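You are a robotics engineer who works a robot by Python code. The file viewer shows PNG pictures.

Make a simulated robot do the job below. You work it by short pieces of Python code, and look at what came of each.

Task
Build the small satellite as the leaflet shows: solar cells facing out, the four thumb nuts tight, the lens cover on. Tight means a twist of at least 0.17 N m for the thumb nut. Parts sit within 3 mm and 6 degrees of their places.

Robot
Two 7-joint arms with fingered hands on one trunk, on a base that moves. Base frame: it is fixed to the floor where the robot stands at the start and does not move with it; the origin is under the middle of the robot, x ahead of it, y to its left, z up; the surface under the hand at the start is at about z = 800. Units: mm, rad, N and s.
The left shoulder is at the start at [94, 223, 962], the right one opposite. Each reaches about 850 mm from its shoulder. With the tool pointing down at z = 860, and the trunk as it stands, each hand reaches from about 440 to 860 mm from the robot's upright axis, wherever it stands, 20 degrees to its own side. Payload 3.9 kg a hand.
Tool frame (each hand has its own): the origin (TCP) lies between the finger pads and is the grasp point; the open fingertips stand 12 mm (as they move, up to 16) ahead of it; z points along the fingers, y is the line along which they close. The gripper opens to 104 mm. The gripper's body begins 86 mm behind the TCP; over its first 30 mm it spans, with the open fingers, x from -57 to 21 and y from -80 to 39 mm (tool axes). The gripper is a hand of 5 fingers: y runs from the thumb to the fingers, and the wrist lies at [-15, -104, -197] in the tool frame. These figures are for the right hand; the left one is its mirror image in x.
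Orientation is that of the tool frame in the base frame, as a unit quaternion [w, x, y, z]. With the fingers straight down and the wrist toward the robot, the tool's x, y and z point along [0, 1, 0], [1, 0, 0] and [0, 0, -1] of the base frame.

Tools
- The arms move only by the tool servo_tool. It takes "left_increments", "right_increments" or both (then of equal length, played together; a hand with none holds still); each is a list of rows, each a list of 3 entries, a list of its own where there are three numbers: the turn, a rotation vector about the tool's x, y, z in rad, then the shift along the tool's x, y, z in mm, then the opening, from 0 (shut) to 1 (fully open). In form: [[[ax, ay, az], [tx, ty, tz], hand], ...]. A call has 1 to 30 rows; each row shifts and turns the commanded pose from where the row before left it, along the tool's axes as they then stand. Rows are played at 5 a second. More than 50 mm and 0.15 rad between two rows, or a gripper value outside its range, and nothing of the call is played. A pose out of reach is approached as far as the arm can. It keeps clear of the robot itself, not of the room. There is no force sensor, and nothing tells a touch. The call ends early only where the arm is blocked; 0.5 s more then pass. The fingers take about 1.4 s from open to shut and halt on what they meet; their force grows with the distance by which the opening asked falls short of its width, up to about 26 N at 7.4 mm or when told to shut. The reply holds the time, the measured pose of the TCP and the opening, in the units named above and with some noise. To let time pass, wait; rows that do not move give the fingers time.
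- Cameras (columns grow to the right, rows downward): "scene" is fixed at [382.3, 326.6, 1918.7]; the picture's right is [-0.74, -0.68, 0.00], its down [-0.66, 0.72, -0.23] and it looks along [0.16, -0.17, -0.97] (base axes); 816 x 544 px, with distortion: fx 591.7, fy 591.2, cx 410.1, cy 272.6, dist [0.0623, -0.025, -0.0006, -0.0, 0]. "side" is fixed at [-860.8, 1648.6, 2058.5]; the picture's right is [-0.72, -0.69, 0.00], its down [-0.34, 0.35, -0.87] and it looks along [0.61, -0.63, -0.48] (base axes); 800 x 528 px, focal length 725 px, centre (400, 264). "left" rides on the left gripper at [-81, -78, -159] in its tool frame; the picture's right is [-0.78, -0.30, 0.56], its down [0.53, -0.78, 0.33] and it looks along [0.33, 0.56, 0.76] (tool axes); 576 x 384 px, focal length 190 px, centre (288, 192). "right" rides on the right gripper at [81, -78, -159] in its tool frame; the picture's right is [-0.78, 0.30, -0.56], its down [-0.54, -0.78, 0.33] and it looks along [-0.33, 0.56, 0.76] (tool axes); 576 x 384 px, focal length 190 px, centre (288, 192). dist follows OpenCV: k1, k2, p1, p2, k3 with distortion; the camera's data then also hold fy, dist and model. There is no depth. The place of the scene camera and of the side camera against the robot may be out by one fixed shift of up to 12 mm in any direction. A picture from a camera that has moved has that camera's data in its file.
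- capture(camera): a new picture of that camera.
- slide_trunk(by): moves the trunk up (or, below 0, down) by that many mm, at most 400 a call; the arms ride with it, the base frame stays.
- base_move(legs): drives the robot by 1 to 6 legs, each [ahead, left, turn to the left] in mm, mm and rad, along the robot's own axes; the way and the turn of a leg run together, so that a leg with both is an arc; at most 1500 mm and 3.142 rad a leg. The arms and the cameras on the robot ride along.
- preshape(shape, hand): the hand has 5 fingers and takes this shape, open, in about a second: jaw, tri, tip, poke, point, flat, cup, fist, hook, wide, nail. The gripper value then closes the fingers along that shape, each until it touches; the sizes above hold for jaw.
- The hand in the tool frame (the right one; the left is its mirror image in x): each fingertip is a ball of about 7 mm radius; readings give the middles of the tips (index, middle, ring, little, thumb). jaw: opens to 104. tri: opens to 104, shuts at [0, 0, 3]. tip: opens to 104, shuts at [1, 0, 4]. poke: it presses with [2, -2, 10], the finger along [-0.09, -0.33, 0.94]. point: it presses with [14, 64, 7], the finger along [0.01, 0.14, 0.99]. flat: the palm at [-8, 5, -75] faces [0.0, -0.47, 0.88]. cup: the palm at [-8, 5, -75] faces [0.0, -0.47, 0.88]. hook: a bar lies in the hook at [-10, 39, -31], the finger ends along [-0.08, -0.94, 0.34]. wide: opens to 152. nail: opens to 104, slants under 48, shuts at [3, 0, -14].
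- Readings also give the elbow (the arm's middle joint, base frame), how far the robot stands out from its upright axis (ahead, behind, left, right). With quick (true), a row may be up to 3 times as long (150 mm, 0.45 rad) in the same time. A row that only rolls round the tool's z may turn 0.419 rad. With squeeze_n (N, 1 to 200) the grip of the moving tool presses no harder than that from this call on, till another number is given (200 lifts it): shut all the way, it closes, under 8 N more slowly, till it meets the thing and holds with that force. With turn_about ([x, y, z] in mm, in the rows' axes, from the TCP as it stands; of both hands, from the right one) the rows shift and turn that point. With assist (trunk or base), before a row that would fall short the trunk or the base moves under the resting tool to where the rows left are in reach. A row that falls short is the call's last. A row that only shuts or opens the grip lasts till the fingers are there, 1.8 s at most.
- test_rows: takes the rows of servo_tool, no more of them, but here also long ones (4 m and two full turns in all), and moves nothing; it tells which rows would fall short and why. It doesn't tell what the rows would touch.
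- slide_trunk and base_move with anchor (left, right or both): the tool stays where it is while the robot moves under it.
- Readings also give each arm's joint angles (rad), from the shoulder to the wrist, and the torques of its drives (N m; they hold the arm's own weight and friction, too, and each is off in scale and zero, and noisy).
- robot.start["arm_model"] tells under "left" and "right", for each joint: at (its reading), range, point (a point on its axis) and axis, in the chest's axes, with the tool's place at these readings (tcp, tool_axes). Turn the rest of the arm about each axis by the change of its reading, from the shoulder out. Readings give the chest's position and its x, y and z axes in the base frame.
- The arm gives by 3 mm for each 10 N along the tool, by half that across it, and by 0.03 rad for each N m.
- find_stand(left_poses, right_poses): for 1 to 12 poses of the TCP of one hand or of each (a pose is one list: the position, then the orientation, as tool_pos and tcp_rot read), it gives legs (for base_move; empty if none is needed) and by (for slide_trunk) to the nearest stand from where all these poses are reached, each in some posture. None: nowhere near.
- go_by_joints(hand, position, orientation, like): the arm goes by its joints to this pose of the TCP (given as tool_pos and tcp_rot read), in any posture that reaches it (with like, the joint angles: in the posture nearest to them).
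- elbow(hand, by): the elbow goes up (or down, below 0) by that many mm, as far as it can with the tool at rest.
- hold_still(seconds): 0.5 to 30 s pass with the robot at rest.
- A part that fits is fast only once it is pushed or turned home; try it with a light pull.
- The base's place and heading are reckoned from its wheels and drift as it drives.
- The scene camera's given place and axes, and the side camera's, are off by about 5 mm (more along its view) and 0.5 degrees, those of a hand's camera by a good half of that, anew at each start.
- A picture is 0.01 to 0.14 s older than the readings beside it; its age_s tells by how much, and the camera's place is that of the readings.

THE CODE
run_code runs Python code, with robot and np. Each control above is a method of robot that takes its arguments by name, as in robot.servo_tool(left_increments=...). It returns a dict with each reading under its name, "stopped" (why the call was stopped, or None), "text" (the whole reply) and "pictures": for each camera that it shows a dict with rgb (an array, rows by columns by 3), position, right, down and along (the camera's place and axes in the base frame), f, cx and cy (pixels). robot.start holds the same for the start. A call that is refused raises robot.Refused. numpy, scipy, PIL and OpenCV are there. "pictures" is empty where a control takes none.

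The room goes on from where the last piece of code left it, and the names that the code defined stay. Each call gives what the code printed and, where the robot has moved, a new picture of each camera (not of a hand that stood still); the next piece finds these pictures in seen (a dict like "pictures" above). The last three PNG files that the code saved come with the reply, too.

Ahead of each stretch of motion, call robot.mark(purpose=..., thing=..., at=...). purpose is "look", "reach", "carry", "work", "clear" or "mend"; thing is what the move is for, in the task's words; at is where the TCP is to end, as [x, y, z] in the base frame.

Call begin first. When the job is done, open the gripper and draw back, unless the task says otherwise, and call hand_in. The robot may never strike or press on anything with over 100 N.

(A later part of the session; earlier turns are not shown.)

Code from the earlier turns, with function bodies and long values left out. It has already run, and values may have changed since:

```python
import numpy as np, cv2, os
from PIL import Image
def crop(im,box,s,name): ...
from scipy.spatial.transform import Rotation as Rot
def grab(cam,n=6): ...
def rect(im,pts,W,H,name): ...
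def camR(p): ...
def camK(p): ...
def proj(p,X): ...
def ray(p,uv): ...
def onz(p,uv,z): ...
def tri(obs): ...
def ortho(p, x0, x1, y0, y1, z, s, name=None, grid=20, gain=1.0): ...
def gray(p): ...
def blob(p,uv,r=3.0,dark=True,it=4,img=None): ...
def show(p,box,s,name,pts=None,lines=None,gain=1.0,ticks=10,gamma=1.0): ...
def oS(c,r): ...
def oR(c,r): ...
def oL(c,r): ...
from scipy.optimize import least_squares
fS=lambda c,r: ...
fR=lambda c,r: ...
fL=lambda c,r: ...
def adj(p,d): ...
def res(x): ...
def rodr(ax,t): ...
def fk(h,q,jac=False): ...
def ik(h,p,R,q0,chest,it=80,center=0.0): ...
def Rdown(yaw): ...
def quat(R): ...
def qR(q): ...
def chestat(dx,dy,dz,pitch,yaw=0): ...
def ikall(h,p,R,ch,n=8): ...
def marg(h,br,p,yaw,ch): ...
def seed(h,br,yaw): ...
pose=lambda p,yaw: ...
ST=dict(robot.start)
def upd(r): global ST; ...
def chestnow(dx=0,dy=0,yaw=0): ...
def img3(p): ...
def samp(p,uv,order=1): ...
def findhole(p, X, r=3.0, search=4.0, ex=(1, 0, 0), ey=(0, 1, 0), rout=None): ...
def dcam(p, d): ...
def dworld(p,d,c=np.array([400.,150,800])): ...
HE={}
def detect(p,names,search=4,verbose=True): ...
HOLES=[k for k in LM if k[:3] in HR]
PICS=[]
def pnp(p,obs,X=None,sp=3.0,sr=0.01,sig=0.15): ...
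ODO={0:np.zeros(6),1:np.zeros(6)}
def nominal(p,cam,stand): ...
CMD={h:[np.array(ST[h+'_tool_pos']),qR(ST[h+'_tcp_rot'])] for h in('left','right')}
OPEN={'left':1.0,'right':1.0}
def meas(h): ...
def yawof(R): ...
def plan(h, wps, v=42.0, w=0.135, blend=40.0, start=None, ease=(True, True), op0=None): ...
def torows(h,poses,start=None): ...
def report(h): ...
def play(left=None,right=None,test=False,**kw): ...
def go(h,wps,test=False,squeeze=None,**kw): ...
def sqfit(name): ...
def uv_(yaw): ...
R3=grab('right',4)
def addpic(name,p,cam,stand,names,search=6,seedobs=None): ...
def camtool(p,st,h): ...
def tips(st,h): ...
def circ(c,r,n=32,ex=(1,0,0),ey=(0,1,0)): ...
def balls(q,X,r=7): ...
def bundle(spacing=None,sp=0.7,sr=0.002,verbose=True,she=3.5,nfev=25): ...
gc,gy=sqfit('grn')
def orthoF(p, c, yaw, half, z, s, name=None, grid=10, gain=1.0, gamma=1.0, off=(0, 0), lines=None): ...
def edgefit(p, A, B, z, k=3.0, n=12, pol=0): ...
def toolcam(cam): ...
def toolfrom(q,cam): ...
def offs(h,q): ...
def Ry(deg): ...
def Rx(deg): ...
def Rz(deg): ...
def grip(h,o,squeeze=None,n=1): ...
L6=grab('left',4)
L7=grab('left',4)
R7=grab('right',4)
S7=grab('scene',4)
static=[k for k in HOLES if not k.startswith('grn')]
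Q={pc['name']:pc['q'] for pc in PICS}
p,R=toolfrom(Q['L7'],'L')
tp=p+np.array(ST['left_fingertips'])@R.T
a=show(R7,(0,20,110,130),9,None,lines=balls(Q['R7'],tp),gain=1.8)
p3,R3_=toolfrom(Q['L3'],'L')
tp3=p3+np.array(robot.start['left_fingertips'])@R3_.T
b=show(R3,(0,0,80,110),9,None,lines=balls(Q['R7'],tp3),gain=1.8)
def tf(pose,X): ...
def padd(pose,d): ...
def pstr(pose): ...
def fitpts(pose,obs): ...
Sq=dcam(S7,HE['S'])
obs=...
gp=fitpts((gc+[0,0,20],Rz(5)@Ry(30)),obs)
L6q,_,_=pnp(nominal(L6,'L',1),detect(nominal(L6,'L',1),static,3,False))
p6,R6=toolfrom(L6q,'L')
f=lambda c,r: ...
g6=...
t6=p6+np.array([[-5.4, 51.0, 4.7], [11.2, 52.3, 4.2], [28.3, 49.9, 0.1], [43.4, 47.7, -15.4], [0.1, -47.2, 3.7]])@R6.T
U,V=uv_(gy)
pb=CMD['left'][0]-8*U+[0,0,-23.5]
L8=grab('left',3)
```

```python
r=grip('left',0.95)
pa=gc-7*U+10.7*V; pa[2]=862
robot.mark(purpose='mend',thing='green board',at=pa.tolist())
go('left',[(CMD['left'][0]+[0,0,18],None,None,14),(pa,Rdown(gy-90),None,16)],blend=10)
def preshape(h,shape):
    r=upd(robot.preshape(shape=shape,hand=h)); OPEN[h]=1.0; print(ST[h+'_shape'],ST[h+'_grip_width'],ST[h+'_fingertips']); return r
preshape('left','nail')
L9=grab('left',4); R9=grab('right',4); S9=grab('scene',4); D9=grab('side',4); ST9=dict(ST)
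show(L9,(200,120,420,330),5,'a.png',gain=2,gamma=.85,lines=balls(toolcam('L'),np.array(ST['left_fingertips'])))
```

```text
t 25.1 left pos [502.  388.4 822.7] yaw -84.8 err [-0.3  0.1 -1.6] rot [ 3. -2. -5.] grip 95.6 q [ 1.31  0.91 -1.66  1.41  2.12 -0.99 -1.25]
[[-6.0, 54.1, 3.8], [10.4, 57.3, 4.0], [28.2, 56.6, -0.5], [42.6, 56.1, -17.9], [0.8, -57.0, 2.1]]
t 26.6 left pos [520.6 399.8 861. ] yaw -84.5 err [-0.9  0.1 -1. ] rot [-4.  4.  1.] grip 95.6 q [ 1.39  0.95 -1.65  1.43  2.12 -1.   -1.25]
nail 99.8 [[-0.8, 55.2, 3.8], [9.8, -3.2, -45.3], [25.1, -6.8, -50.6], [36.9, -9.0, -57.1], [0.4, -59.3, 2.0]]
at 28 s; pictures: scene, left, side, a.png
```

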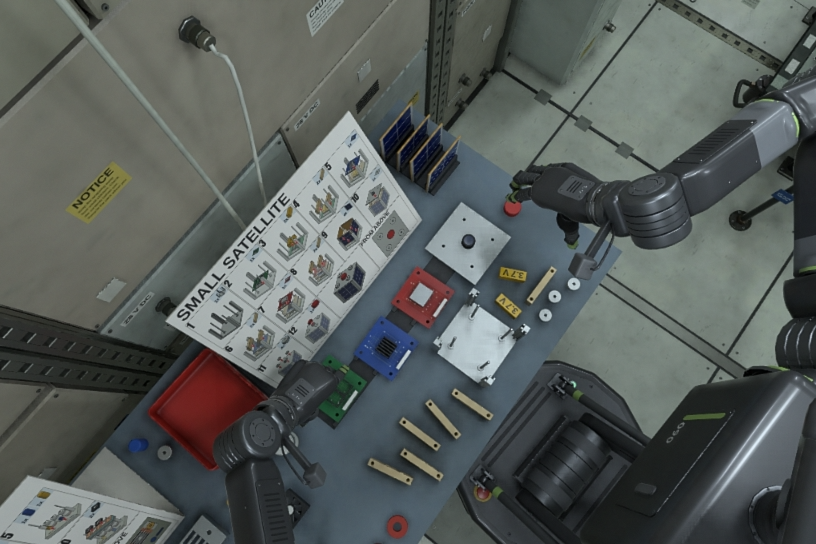

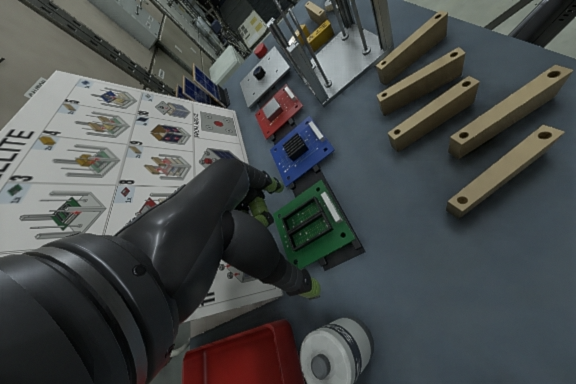

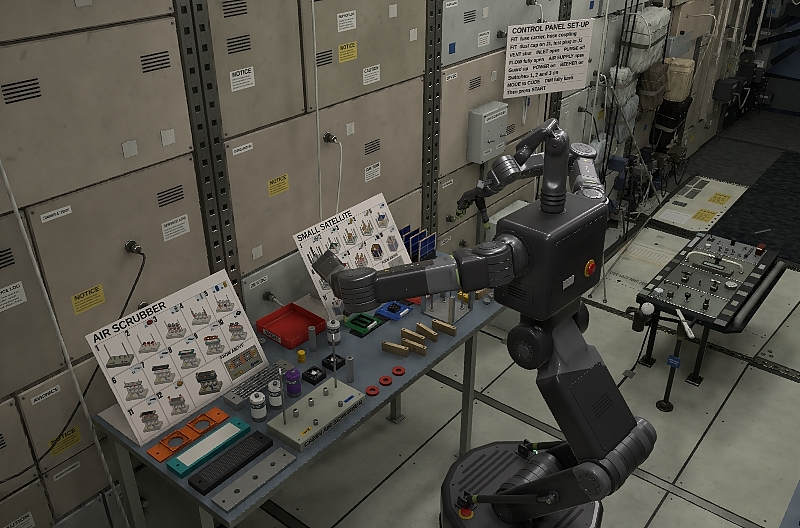

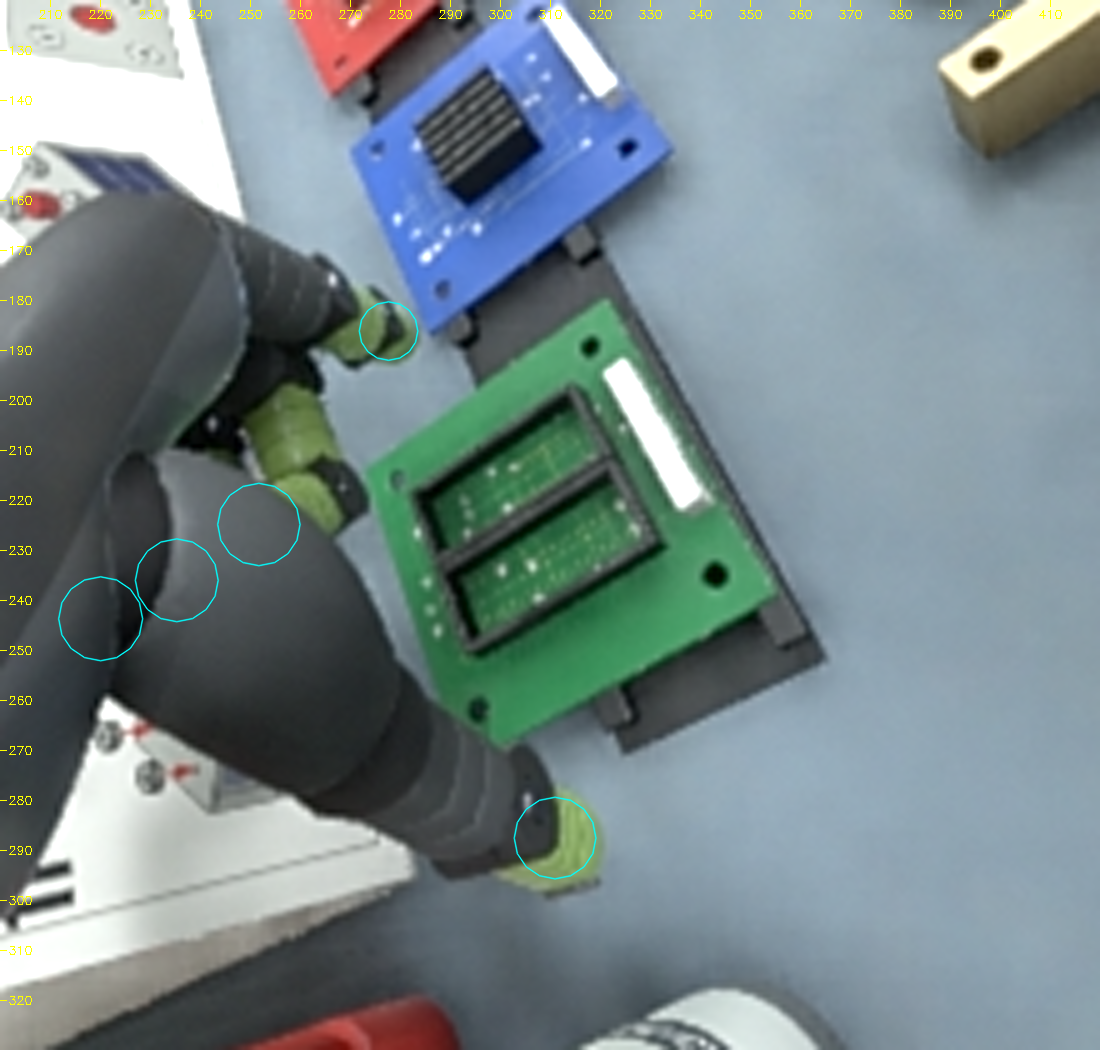

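```python
from scipy.ndimage import gaussian_filter1d
def seg(a,b,nin=None,step=2.0,m=1.5,test=None,w=1.0,name=''):
    a=np.array(a,float);b=np.array(b,float);L=np.linalg.norm(b-a);t=(b-a)/L; n=max(2,int((L-2*m)/step)+1)
    P=a+np.linspace(m,L-m,n)[:,None]*t
    return dict(P=P,T=np.tile(t,(n,1)),N=None if nin is None else np.tile(np.array(nin,float),(n,1)),test=test,w=w,name=name)
def ring(c,r,solid_inside=True,n=16,test=None,w=1.0,name=''):
    a=np.linspace(0,2*np.pi,n,endpoint=False); d=np.c_[np.cos(a),np.sin(a),0*a]
    return dict(P=np.array(c,float)+r*d,T=np.c_[-np.sin(a),np.cos(a),0*a],N=-d if solid_inside else d,test=test,w=w,name=name,ring=True)
def rectf(u0,u1,v0,v1,z,inside=True,**kw):
    s=1 if inside else -1
    return [seg((u0,v0,z),(u0,v1,z),(s,0,0),name='near',**kw),seg((u1,v0,z),(u1,v1,z),(-s,0,0),name='far',**kw),seg((u0,v0,z),(u1,v0,z),(0,s,0),name='right',**kw),seg((u0,v1,z),(u1,v1,z),(0,-s,0),name='left',**kw)]
def hit_box(o,D,pose,lo,hi,eps=0.4):
    oo=(o-pose[0])@pose[1]; dd=D@pose[1]; dd=np.where(np.abs(dd)<1e-9,1e-9,dd)
    t0=(np.array(lo)-oo)/dd; t1=(np.array(hi)-oo)/dd; a=np.minimum(t0,t1).max(1); b=np.maximum(t0,t1).min(1)
    L=np.linalg.norm(D,axis=1); return ((np.minimum(b,1)-np.maximum(a,0))*L>eps)
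def hit_cap(o,D,a,b,r):
    a=np.array(a,float); e=np.array(b,float)-a; s=np.linspace(0,1,max(2,int(np.linalg.norm(e)/max(r*.6,1))))[:,None]; C=a+s*e-o
    L2=(D*D).sum(1); t=np.clip((D@C.T)/L2[:,None],0,1); d=np.linalg.norm(t[...,None]*D[:,None]-C[None],axis=2); return (d<r).any(1)
def visible(q,X,occ):
    o=q['position']; D=X-o; v=(D@q['along'])>15
    for k in occ or []:
        if k[0]=='box': v&=~hit_box(o,D,*k[1:])
        elif k[0]=='cap': v&=~hit_cap(o,D,*k[1:])
        elif k[0]=='mask' and k[1].shape==q['rgb'].shape[:2]:
            uv=np.clip(np.nan_to_num(proj(q,X)).astype(int),0,np.array(k[1].shape[::-1])-1); v&=~k[1][uv[:,1],uv[:,0]]
    return v
def measure(q,pose,feats,k=2.5,occ=None,gmin=5,ins=1.3):
    out=[]; H,W=q['rgb'].shape[:2]; s=np.arange(-k-2,k+2.01,.125)
    for fi,F in enumerate(feats):
        X=tf(pose,F['P']); uv=proj(q,X); t=proj(q,tf(pose,F['P']+0.2*F['T']))-uv; tl=np.linalg.norm(t,axis=1); t/=tl[:,None]; n=np.c_[-t[:,1],t[:,0]]
        if F['N'] is not None:
            e=proj(q,tf(pose,F['P']+0.2*F['N']))-uv; n*=-np.sign((e*n).sum(1))[:,None]
        ok=visible(q,X,None if F.get('noocc') else occ)&(uv[:,0]>4)&(uv[:,0]<W-4)&(uv[:,1]>4)&(uv[:,1]<H-4)
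        if not ok.any(): continue
        I=sum(samp(q,uv[ok][:,None]+s[None,:,None]*n[ok][:,None]+o*t[ok][:,None],3) for o in((-.35,0,.35) if F.get('ring') else(-.7,0,.7)))/3
        G=gaussian_filter1d(I,2.5,axis=1,order=1)*8
        g=np.linalg.norm(G,axis=2)/1.732 if F.get('pol') is None else np.clip(-(G@np.array(F['pol'])),0,None)
        for j,i in enumerate(np.where(ok)[0]):
            gg=g[j]; pk=np.where((gg[1:-1]>=gg[:-2])&(gg[1:-1]>gg[2:])&(gg[1:-1]>gmin)&(np.abs(s[1:-1])<=k))[0]+1
            if F['test'] is not None: pk=[a for a in pk if F['test'](I[j,max(0,a-int(ins*8))],I[j,min(len(s)-1,a+int(ins*8))])]
            if not len(pk): continue
            a=max(pk,key=lambda a:gg[a]*np.exp(-s[a]**2/(2*k*k))); den=gg[a-1]-2*gg[a]+gg[a+1]
            ss=s[a]+(0.125*0.5*(gg[a-1]-gg[a+1])/den if den<0 else 0)
            out.append((F['P'][i],uv[i]+ss*n[i],n[i],F['w']*min(1,gg[a]/15)**.5,fi,ss,i))
    return out
def efit(views,pose,featf,ks=(3,1.5,1.0),free=(1,1,1,1,1,1),prior=(5,5,5,.1,.1,.1),verbose=True,pts=None,bias=False,sig=0.3):
    # views: list of (q,occ[,weight]); featf(q,pose)->features ; pts: list of (q,Xobj,uv,sigma)
    p0=pose; d=np.zeros(6); fr=np.array(free,bool); prior=np.array(prior,float); bb=np.zeros(len(views))
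    for k in ks:
        pose=padd(p0,d); M=[]
        for v in views:
            m=measure(v[0],pose,featf(v[0],pose),k,v[1](pose) if callable(v[1]) else v[1]); M.append([np.array([x[i] for x in m]) for i in range(4)] if m else None)
        def f(x):
            dd=np.zeros(6); dd[fr]=x[:fr.sum()]; ps=padd(p0,dd); r=[]
            for i,(v,m) in enumerate(zip(views,M)):
                if m is None: continue
                e=(((proj(v[0],tf(ps,m[0]))-m[1])*m[2]).sum(1)+(x[fr.sum()+i] if bias else 0))/sig
                r.append(e/(1+(e/(max(k,1)*1.0))**2)**.4*m[3]*(v[2] if len(v)>2 else 1))
            for q,X,uv,sg in pts or []: r.append((proj(q,tf(ps,X))[0]-uv)/sg)
            r.append(dd/prior)
            if bias: r.append(x[fr.sum():]/0.15)
            return np.concatenate(r)
        s=least_squares(f,np.r_[d[fr],bb] if bias else d[fr],x_scale='jac'); d=np.zeros(6); d[fr]=s.x[:fr.sum()]
        if bias: bb=s.x[fr.sum():]
    pose=padd(p0,d)
    if verbose:
        C=np.linalg.inv(s.jac.T@s.jac); sd=np.zeros(6); sd[fr]=np.sqrt(np.diag(C))[:fr.sum()]
        inf=[(len(m[0]),round(float(np.median(np.abs(((proj(v[0],tf(pose,m[0]))-m[1])*m[2]).sum(1)))),2)) if m else None for v,m in zip(views,M)]
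        print(pstr(pose),'n,med',inf,'sd',sd[:3].round(2),np.degrees(sd[3:]).round(2),('bias',bb.round(2)) if bias else '')
    return pose
def overlay(q,items,name=None,box=None,s=None,pad=12,occ=None,gain=1.6,k=1.0,size=900):
    # items: list of (pose,feats)
    L=[];pts=[];allp=[]
    for pose,feats in items:
        for F in feats:
            uv=proj(q,tf(pose,F['P'])); allp.append(uv); L.append(np.r_[uv,uv[:1]] if F.get('ring') else uv)
        if k: pts+=[m[1] for m in measure(q,pose,feats,k,occ)]
    H,W=q['rgb'].shape[:2]; A=np.clip(np.concatenate(allp),0,[W,H])
    if box is None: box=np.r_[A.min(0)-pad,A.max(0)+pad]
    box=np.clip(np.array(box).astype(int),0,[W,H,W,H]); s=s or max(2,int(size/max(box[2]-box[0],box[3]-box[1])))
    c=show(q,box,s,None,lines=L,gain=gain,gamma=.9)
    for p in pts: cv2.circle(c,(int((p[0]-box[0])*s),int((p[1]-box[1])*s)),1,(255,0,255),-1)
    if name: Image.fromarray(c).save(name)
    return c
def hcat(ims,name):
    H=max(i.shape[0] for i in ims); Image.fromarray(np.hstack([np.pad(i,((0,H-i.shape[0]),(0,4),(0,0))) for i in ims])).save(name)
isg=lambda c:c[1]>c[0]*1.5 and c[1]>c[2]*1.2
isb=lambda c:c[2]>c[0]*1.7 and c[2]>c[1]*1.35
isr=lambda c:c[0]>c[1]*1.5 and c[0]>c[2]*1.5
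BT=2.7
def boardf(col,half=44.,th=BT,hr=3.0):
    def ff(q,pose):
        c=(q['position']-pose[0])@pose[1]; F=[]
        t=lambda a,b:col(a) and (not col(b) or b.sum()<0.75*a.sum())
        for f,facing in zip(rectf(-half,half,-half,half,0,test=t),(c[0]<-half,c[0]>half,c[1]<-half,c[1]>half)):
            if facing: f['w']=0.4
            F.append(f)
        for a in(-34,34):
            for b in(-34,34): F.append(ring((a,b,0),hr,False,12,test=lambda a,b:col(a),name='hole'))
        return F
    return ff
def handmask(p,cam,st=None,extra=2):
    # the hand's own body in its camera: fixed outline plus capsules to the thumb and finger tips
    m=np.zeros((384,576),np.uint8); poly=np.array([(0,250),(60,236),(115,228),(165,194),(205,163),(228,156),(246,160),(252,180),(244,210),(262,222),(280,252),(262,284),(222,262),(200,305),(178,330),(150,384),(0,384)])
    if cam=='R': poly=np.c_[576-poly[:,0],poly[:,1]-1]
    cv2.fillPoly(m,[poly.astype(np.int32)],1); t=toolcam(cam); h={'L':'left','R':'right'}[cam]; T=np.array((st or ST)[h+'_fingertips']); sg=1 if cam=='L' else -1
    for i,tip in enumerate(T):
        base=np.array([[-8*sg,38,-55],[11*sg,40,-55],[28*sg,36,-55],[45*sg,30,-55],[-2*sg,-42,-60]][i],float); mid=(base+tip)/2+([0,9,0] if i<4 else [0,-2,0])
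        for s in np.linspace(0,1,16):
            x=(1-s)**2*base+2*s*(1-s)*(2*mid-(base+tip)/2)+s*s*tip; r=8.5 if i<4 else 17-7*s
            u=proj(t,x)[0]; cv2.circle(m,(int(u[0]),int(u[1])),int(r*190/((x-t['position'])@t['along'])+1),1,-1)
    return cv2.dilate(m,np.ones((2*extra+1,)*2,np.uint8))>0
addpic('L9',L9,'L',1,static,4); Q['L9']=PICS[-1]['q']; offs('left',Q['L9'])
addpic('R9',R9,'R',1,static,4); Q['R9']=PICS[-1]['q']
m9=[('mask',handmask(L9,'L'))]
U,V=uv_(gy); gp=(np.r_[(gc-6*U-4*V)[:2],808.2],Rz(7))
gp=efit([(Q['L9'],m9),(Q['R9'],None),(dcam(S9,HE['S']),None)],gp,boardf(isg),ks=(5,3,1.5,1))
hcat([overlay(Q['L9'],[(gp,boardf(isg)(Q['L9'],gp))],occ=m9),orthoF(Q['L9'],gp[0],yawof(gp[1])-90,45,gp[0][2]+6,10,gain=2.2,gamma=.8,grid=5)],'a.png')
```

```text
L9 23 0.12 [ 0.5817  1.032  -1.4638  0.0016 -0.0004  0.0013]
left seen [521.1 399.6 860.1] yaw -84.59 minus cmd [-0.4 -0.1 -1.9] [-2.9  5.4 -0.2]
R9 17 0.09 [ 0.0896 -0.5375  0.7215 -0.0014 -0.0001 -0.0002]
p [523.93 384.62 807.99] yaw 7.31 pitch 0.31 roll 0.00 n,med [(159, 0.19), (99, 0.1), (125, 0.1)] sd [0.08 0.05 0.19] [0.27 0.15 0.08]
at 28 s; pictures: a.png
```

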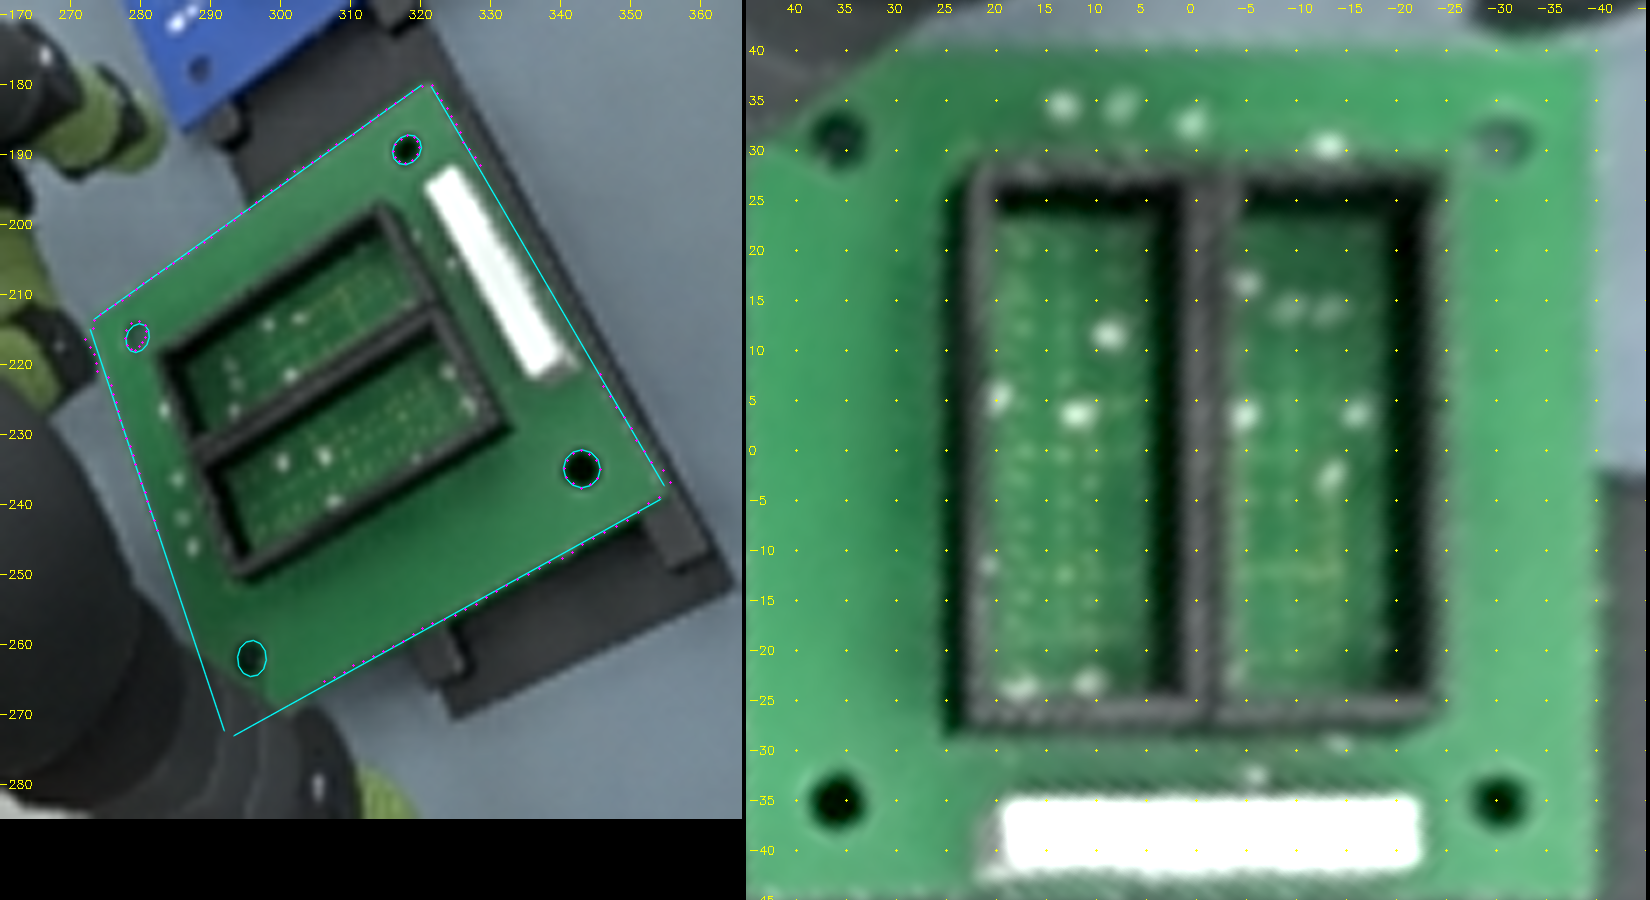

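```python
gyaw=yawof(gp[1])-90; U,V=uv_(gyaw)
pg=gp[0]-2*U+11*V; pg[2]=gp[0][2]+27+1.2
robot.mark(purpose='reach',thing='green board',at=[float(pg[0]),float(pg[1]),float(gp[0][2]+6)])
go('left',[(pg,Rdown(gyaw-90),0.345,12)])
L10=grab('left',4); R10=grab('right',4); print(ST['left_fingertips'])
addpic('L10',L10,'L',1,static,4); Q['L10']=PICS[-1]['q']; offs('left',Q['L10'])
p,R=toolfrom(Q['L10'],'L'); tp=p+np.array(ST['left_fingertips'])@R.T; print(((tp-gp[0])@gp[1]).round(1))
hcat([show(L10,(230,170,360,290),7,None,gain=2,gamma=.85,lines=balls(toolcam('L'),np.array(ST['left_fingertips']))),show(R10,(0,10,80,120),8,None,lines=balls(Q['R9'],tp),gain=1.8)],'a.png')
```

```text
t 29.5 left pos [521.4 393.4 833.9] yaw -83.0 err [ 0.9 -1.9 -2.3] rot [-0.  4. -5.] grip 39.7 q [ 1.34  0.92 -1.66  1.41  2.1  -0.95 -1.24]
[[-2.2, 24.6, -13.5], [8.0, -3.1, -48.5], [24.9, -7.0, -56.3], [35.5, -8.8, -63.0], [-0.8, -26.1, -14.7]]
L10 18 0.11 [-0.2708 -0.7222  0.0156  0.0002 -0.0014  0.0019]
left seen [521.2 394.5 834.6] yaw -82.90 minus cmd [ 0.7 -0.8 -1.6] [ 0.6  5.4 -3.6]
[[ -3.9 -14.5  40. ]
 [  6.4  13.2  75.1]
 [ 23.3  17.   82.9]
 [ 33.9  18.7  89.6]
 [ -2.3  36.2  41.3]]
at 29 s; pictures: scene, left, side, a.png
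```

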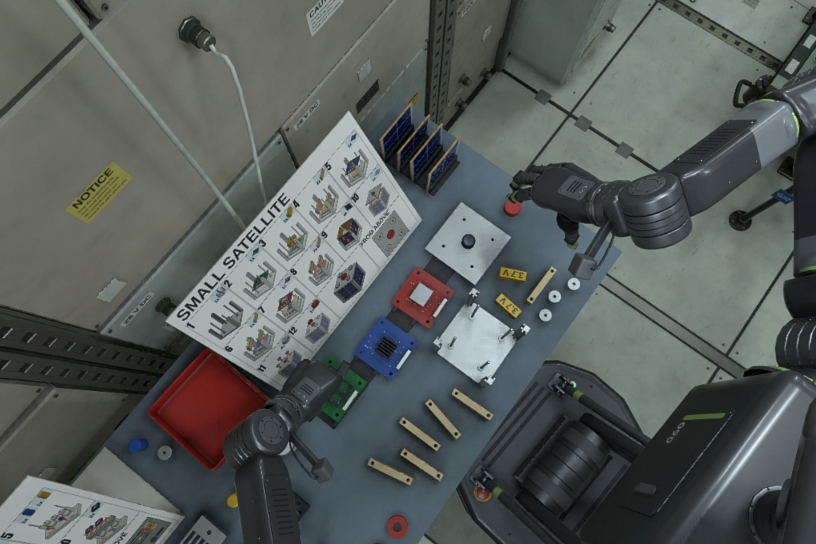

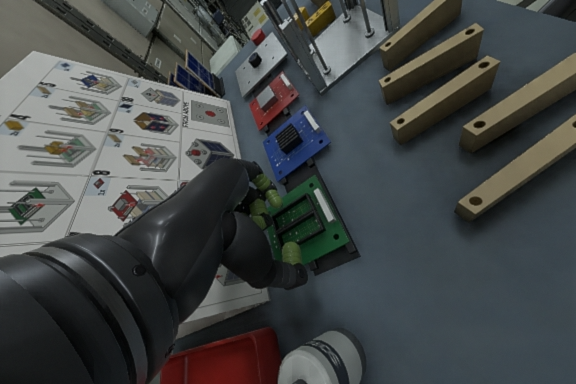

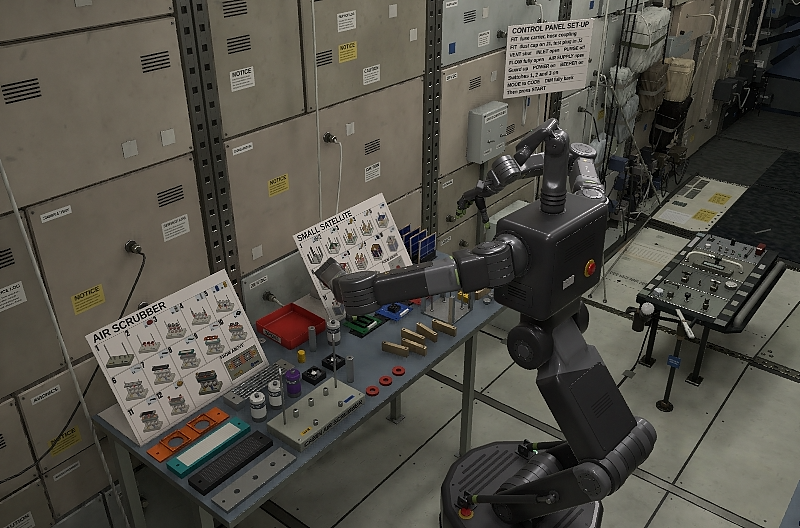

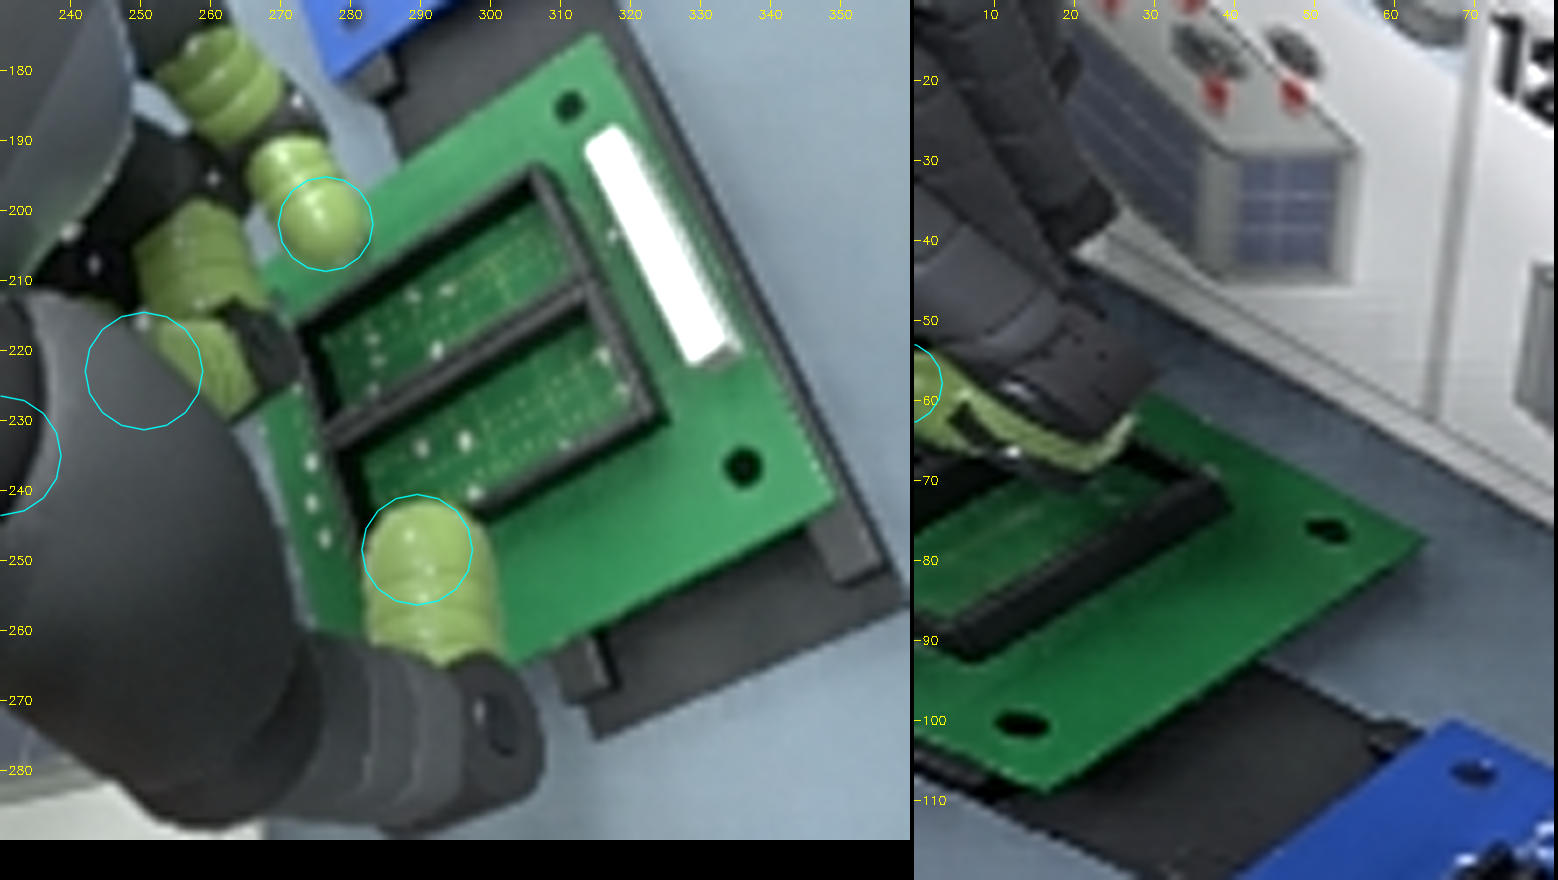

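```python
def snap(h,n=4,search=4,add=False,names=None):
    cam=h[0].upper(); p=grab(h,n); q=nominal(p,cam,max(ODO)); names=names or static
    o=detect(q,names,search,False); q,d,e=pnp(q,o,sp=1.5,sr=.005,sig=0.5); o=detect(q,names,2,False); q2,d2,e=pnp(q,o,sp=1.5,sr=.005); o={k:v for k,v in o.items() if e[k]<0.6}
    q2,d2,e=pnp(nominal(p,cam,max(ODO)),o,sp=1.5,sr=.005)
    print('snap',h,len(o),np.round(np.mean(list(e.values())),2),d2[:3].round(1),(d2[3:]*1000).round(1))
    if add: PICS.append(dict(name=cam+str(len(PICS)),p=p,cam=cam,stand=max(ODO),obs=o,q=q2))
    q2['st']=dict(ST); return q2
pg2=CMD['left'][0]+0.7*U+[0,0,-29.0]
go('left',[(pg2+[0,0,14],None,0.31,9),(pg2,None,None,5)],blend=0)
q=snap('left'); offs('left',q); print(ST['left_fingertips'],ST['left_joint torques'])
p,R=toolfrom(q,'L'); tp=p+np.array(ST['left_fingertips'])@R.T; print(((tp-gp[0])@gp[1]).round(1))
show(q,(230,170,360,290),7,'a.png',gain=2,gamma=.85,lines=balls(toolcam('L'),np.array(ST['left_fingertips'])))
```

```text
t 31.2 left pos [520.3 393.3 808.8] yaw -82.9 err [-0.9 -2.1  1.6] rot [-4.  2. -3.] grip 33.5 q [ 1.27  0.9  -1.64  1.36  2.1  -0.92 -1.29]
snap left 17 0.15 [ 0.1 -0.6 -0.2] [-1.7 -0.3 -0.4]
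left seen [521.6 393.7 809.4] yaw -82.88 minus cmd [ 0.3 -1.7  2.2] [-3.7  2.9 -3.3]
[[-2.4, 22.9, -14.1], [8.0, -4.1, -46.4], [24.9, -7.3, -54.7], [36.8, -9.3, -62.2], [-1.8, -24.0, -15.2]] [11.64, 2.16, 5.71, 0.39, 0.23, 0.38, -0.09]
[[ -3.7 -13.5  15.5]
 [  6.7  13.5  47.8]
 [ 23.6  16.7  56.1]
 [ 35.5  18.7  63.6]
 [ -2.9  33.4  16.5]]
at 31 s; pictures: scene, left, side, a.png
```

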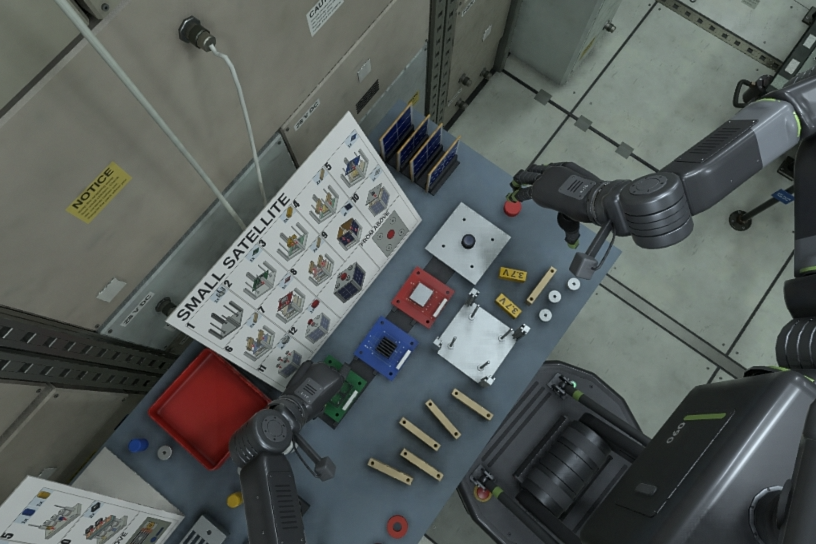

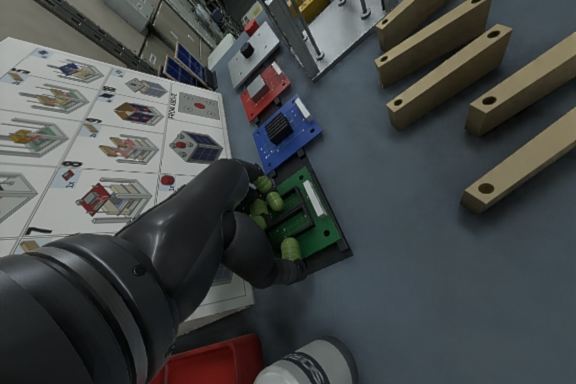

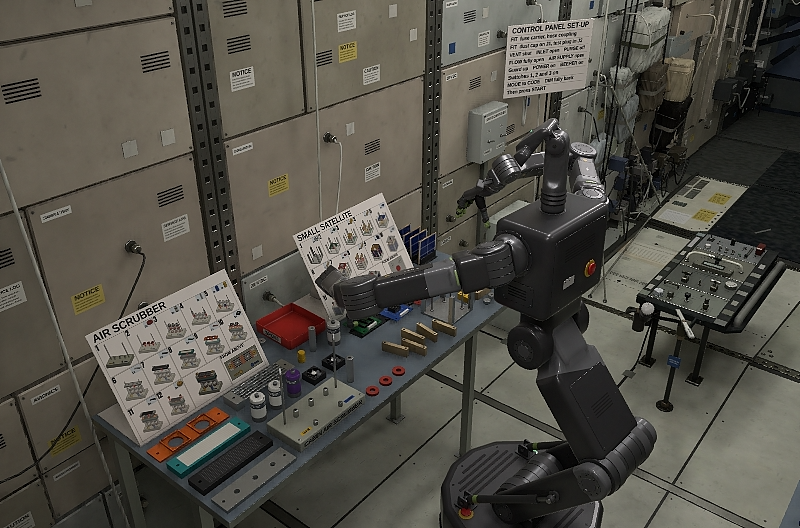

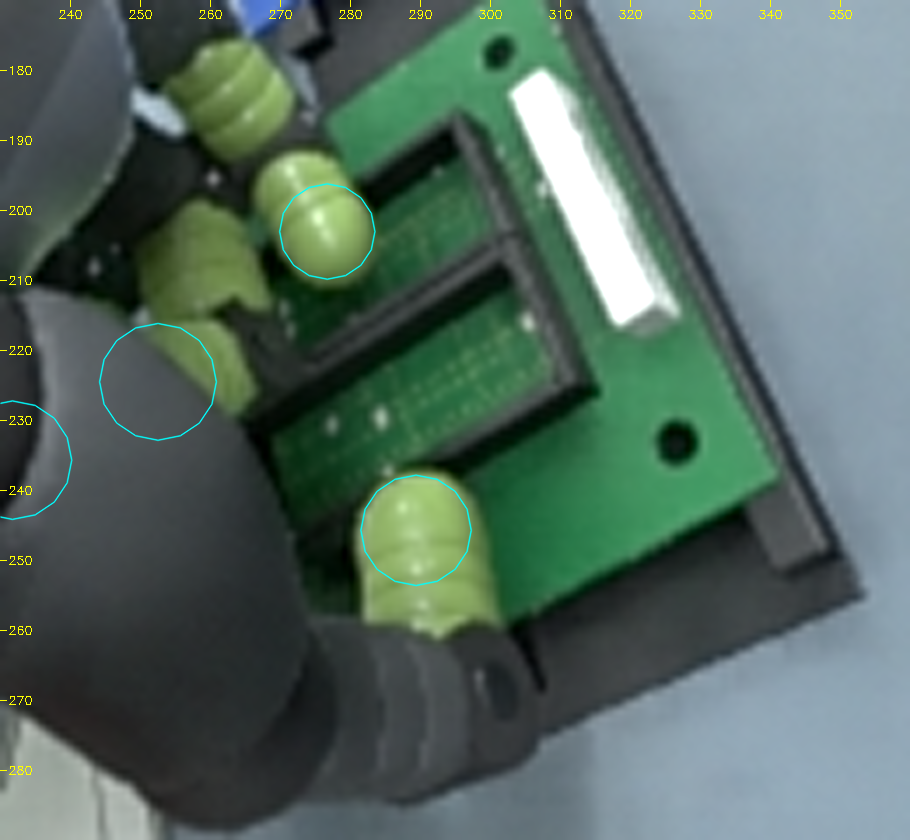

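```python
def tipsin(q,h,pose):
    p,R=toolfrom(q,h[0].upper()); tp=p+np.array(q['st'][h+'_fingertips'])@R.T; return ((tp-pose[0])@pose[1]).round(1)
go('left',[(CMD['left'][0]+2.5*V,None,0.355,2)])
q=snap('left'); offs('left',q); print(ST['left_fingertips'],ST['left_joint torques'])
gp2=efit([(q,[('mask',handmask(q,'L'))])],gp,boardf(isg),ks=(2,1),prior=(2,2,.5,.02,.02,.05))
print(tipsin(q,'left',gp2))
hcat([show(q,(230,170,360,290),7,None,gain=2,gamma=.85,lines=balls(toolcam('L'),np.array(ST['left_fingertips']))),show(grab('right',3),(0,20,80,120),8,None,gain=1.8)],'a.png')
```

```text
t 32.1 left pos [520.6 395.7 808.7] yaw -82.9 err [-0.3 -2.1  1.5] rot [-4.  2. -3.] grip 37.5 q [ 1.27  0.9  -1.64  1.36  2.1  -0.92 -1.3 ]
snap left 17 0.13 [ 0.2 -0.4 -0.3] [1.4 1.6 1. ]
left seen [521.6 397.4 809.2] yaw -82.91 minus cmd [ 0.7 -0.5  2. ] [-3.9  3.4 -3.7]
[[-1.2, 27.1, -12.7], [8.0, -4.1, -46.4], [24.9, -7.3, -54.7], [36.8, -9.3, -62.2], [-2.1, -26.4, -15.2]] [12.19, 2.25, 5.64, 0.49, 0.34, 0.23, 0.0]
p [525.19 383.54 808.03] yaw 7.43 pitch 0.24 roll -0.26 n,med [(92, 0.1)] sd [0.21 0.28 0.47] [0.31 0.55 0.19] 
[[ -3.1 -12.9  13.9]
 [  6.3  18.2  47.6]
 [ 23.2  21.3  56. ]
 [ 35.1  23.2  63.5]
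 [ -3.7  40.6  16.5]]
at 32 s; pictures: scene, left, side, a.png
```

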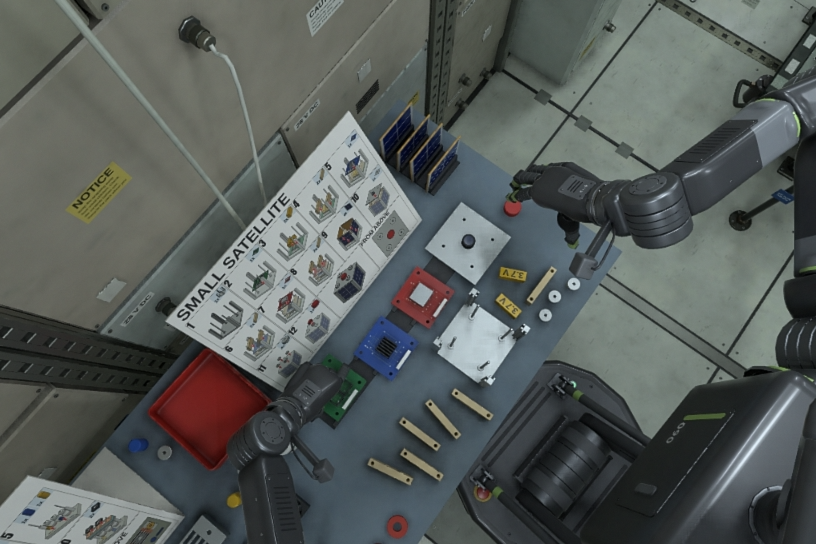

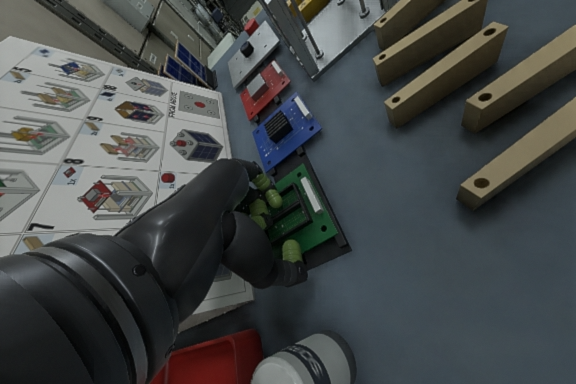

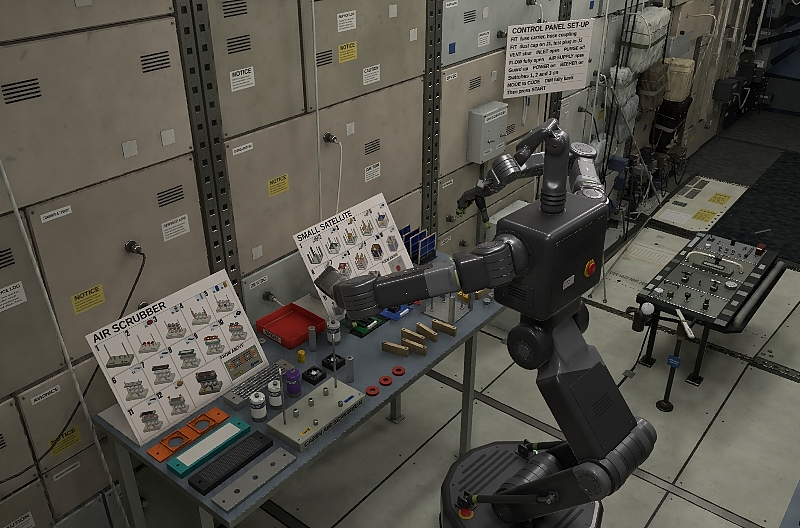

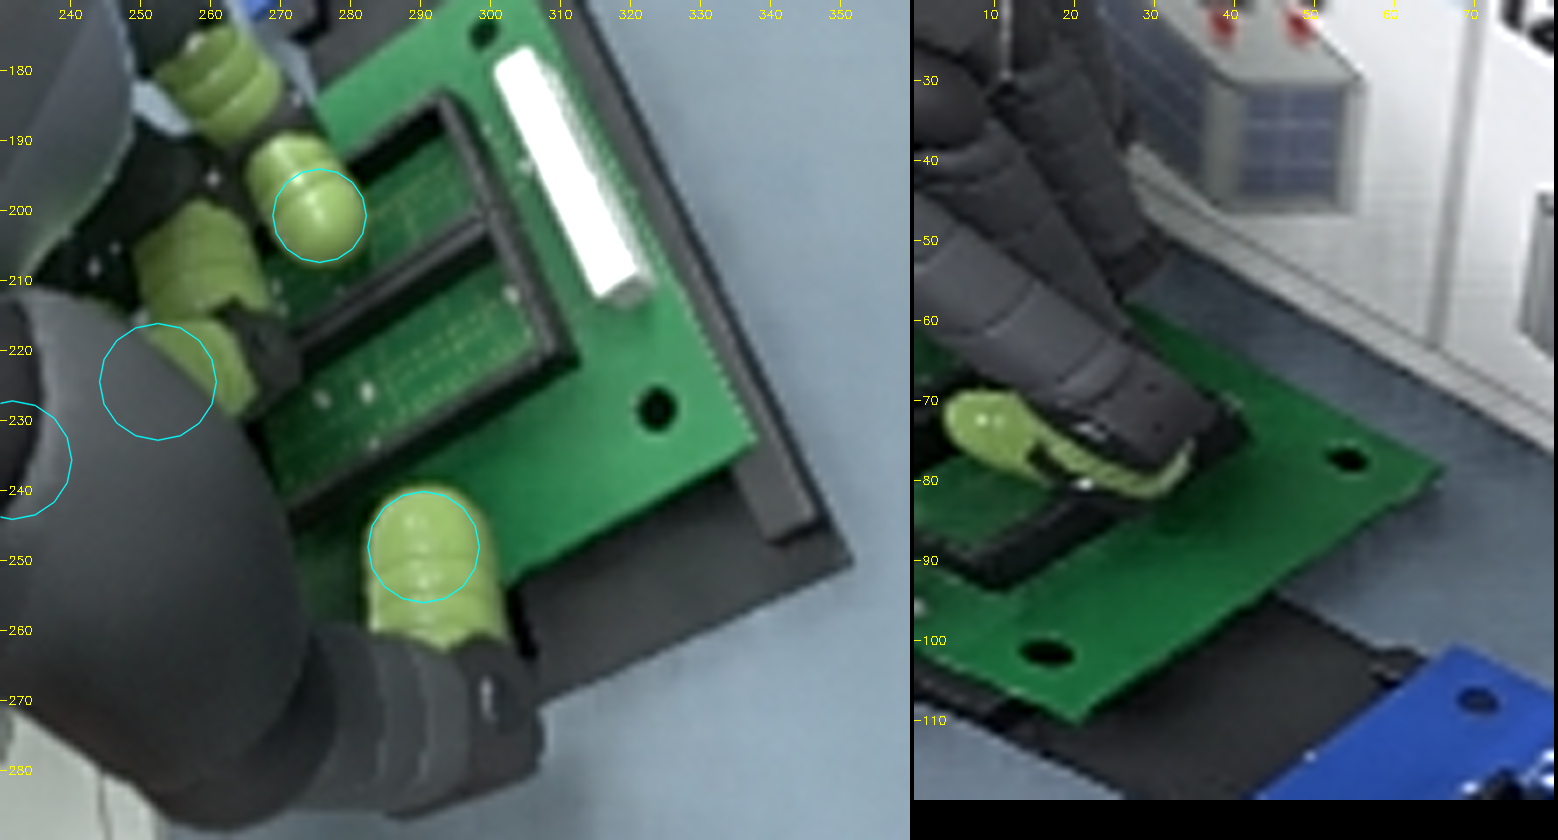

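```python
qq=grab('left',10); rr=grab('right',10)
hcat([show(qq,(255,180,305,225),15,None,gain=3,gamma=.7),show(L10,(255,180,305,225),15,None,gain=3,gamma=.7)],'a.png')
hcat([show(rr,(0,55,45,100),15,None,gain=3,gamma=.7),show(R3,(10,40,65,75),15,None,gain=2,gamma=.8)],'b.png')
```

```text
at 32 s; pictures: a.png, b.png
```

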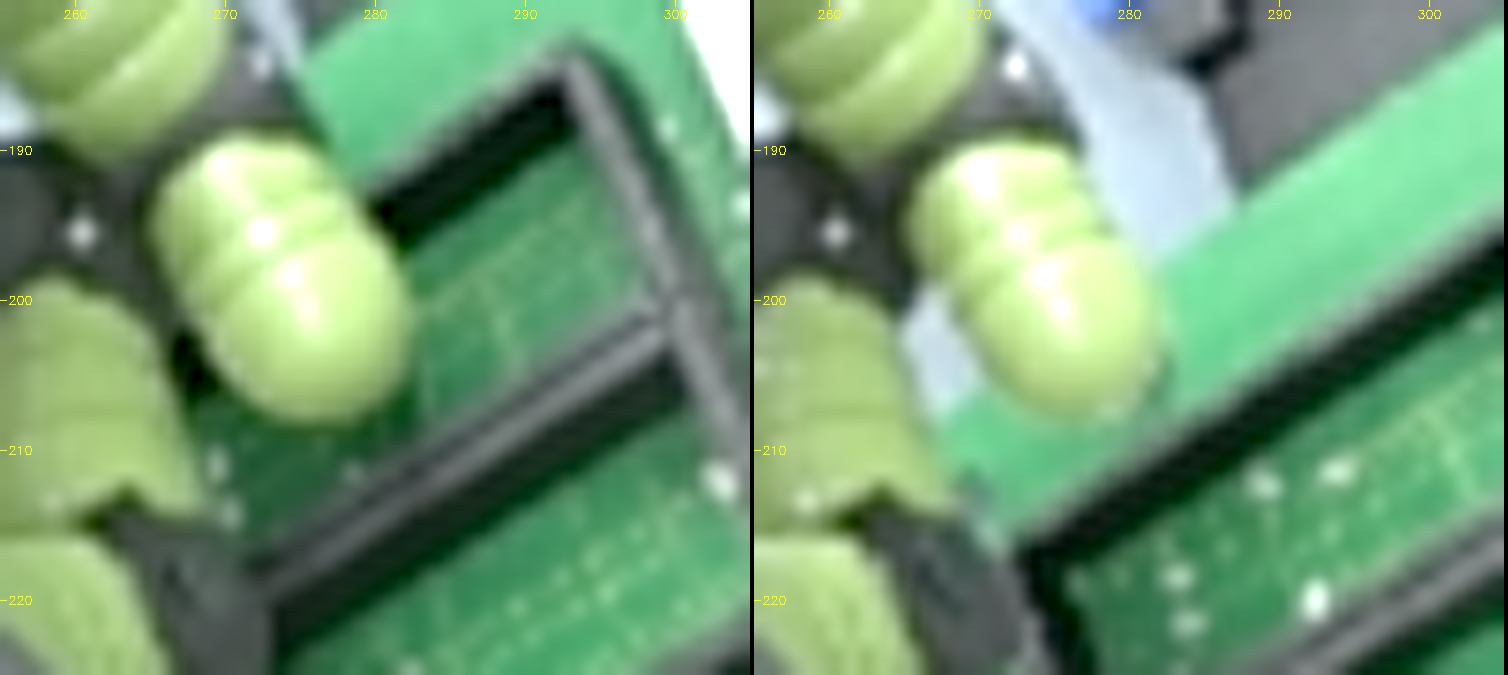

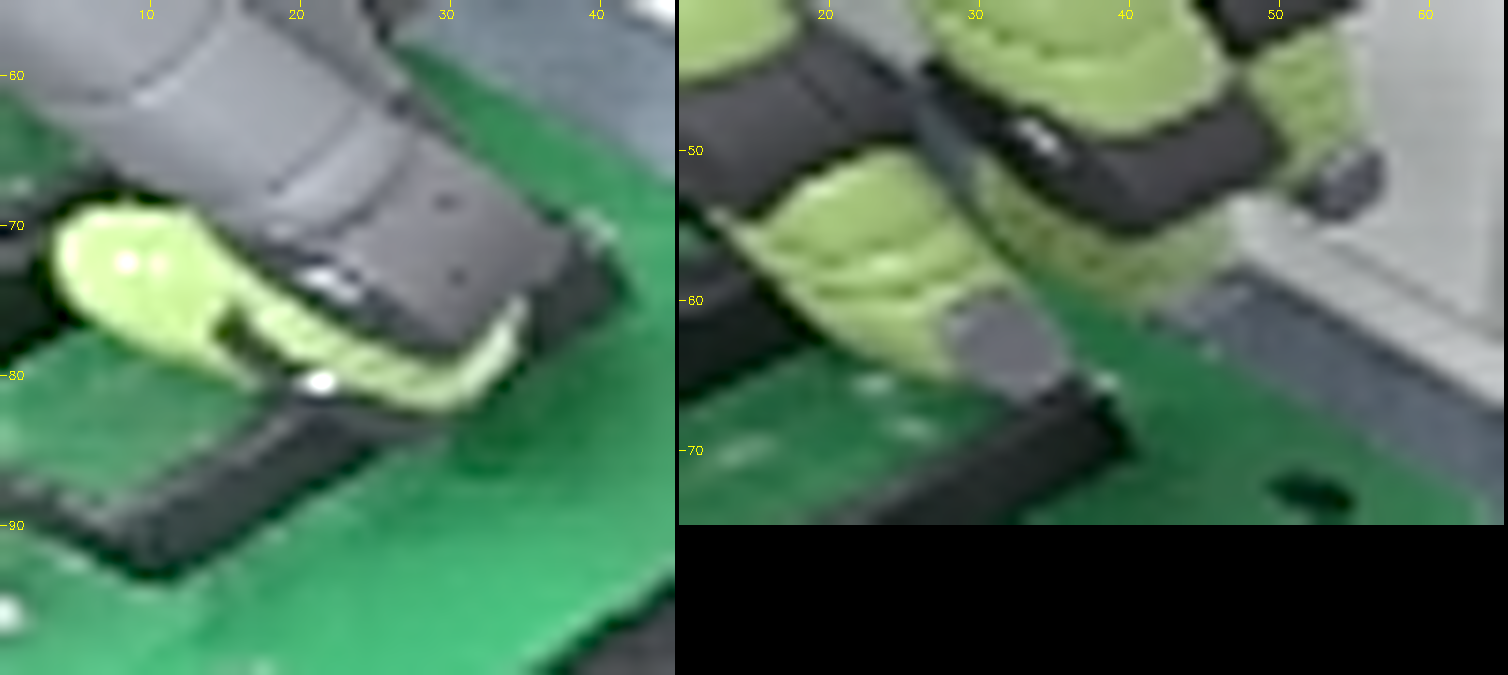

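```python
c=CMD['left'][0].copy()
# now: index at v=-12.9, TCP at v=14.2; want index at -9.7 with the tips 46 apart
go('left',[(c+[0,0,4.0]-0.2*V,None,0.305,4),(c-0.7*V+0.8*U+[0,0,-3.5],None,None,4)],blend=0)
q=snap('left'); offs('left',q); print(ST['left_fingertips'],ST['left_joint torques'])
gp2=efit([(q,[('mask',handmask(q,'L'))])],gp2,boardf(isg),ks=(2,1),prior=(2,2,.5,.02,.02,.05))
print(tipsin(q,'left',gp2))
hcat([show(q,(230,170,360,290),7,None,gain=2,gamma=.85,lines=balls(toolcam('L'),np.array(ST['left_fingertips']))),show(grab('right',3),(0,20,80,120),8,None,gain=1.8)],'a.png')
```

```text
t 33.7 left pos [522.5 394.5 807.6] yaw -82.9 err [ 0.7 -2.8  3.9] rot [-6.  2. -3.] grip 33.6 q [ 1.26  0.9  -1.63  1.35  2.1  -0.92 -1.3 ]
snap left 17 0.15 [ 1.2 -0.3 -0.7] [-0.7  0.8  0.4]
left seen [522.3 396.2 808.2] yaw -82.89 minus cmd [ 0.5 -1.1  4.5] [-6.9  2.6 -3.5]
[[-0.1, 27.2, -11.3], [8.0, -4.1, -46.4], [24.9, -7.1, -56.0], [36.2, -9.0, -62.7], [-2.4, -23.4, -15.7]] [9.88, 1.72, 4.63, 0.1, 0.11, 0.2, -0.12]
p [525.67 384.17 808.06] yaw 5.32 pitch 0.37 roll -0.63 n,med [(41, 0.12)] sd [0.33 0.48 0.48] [0.6  1.09 0.37] 
[[ -1.5 -15.   11.4]
 [  5.5  16.4  46.7]
 [ 22.3  19.9  56.3]
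 [ 33.5  22.1  63.1]
 [ -5.4  35.5  16. ]]
at 34 s; pictures: scene, left, side, a.png
```

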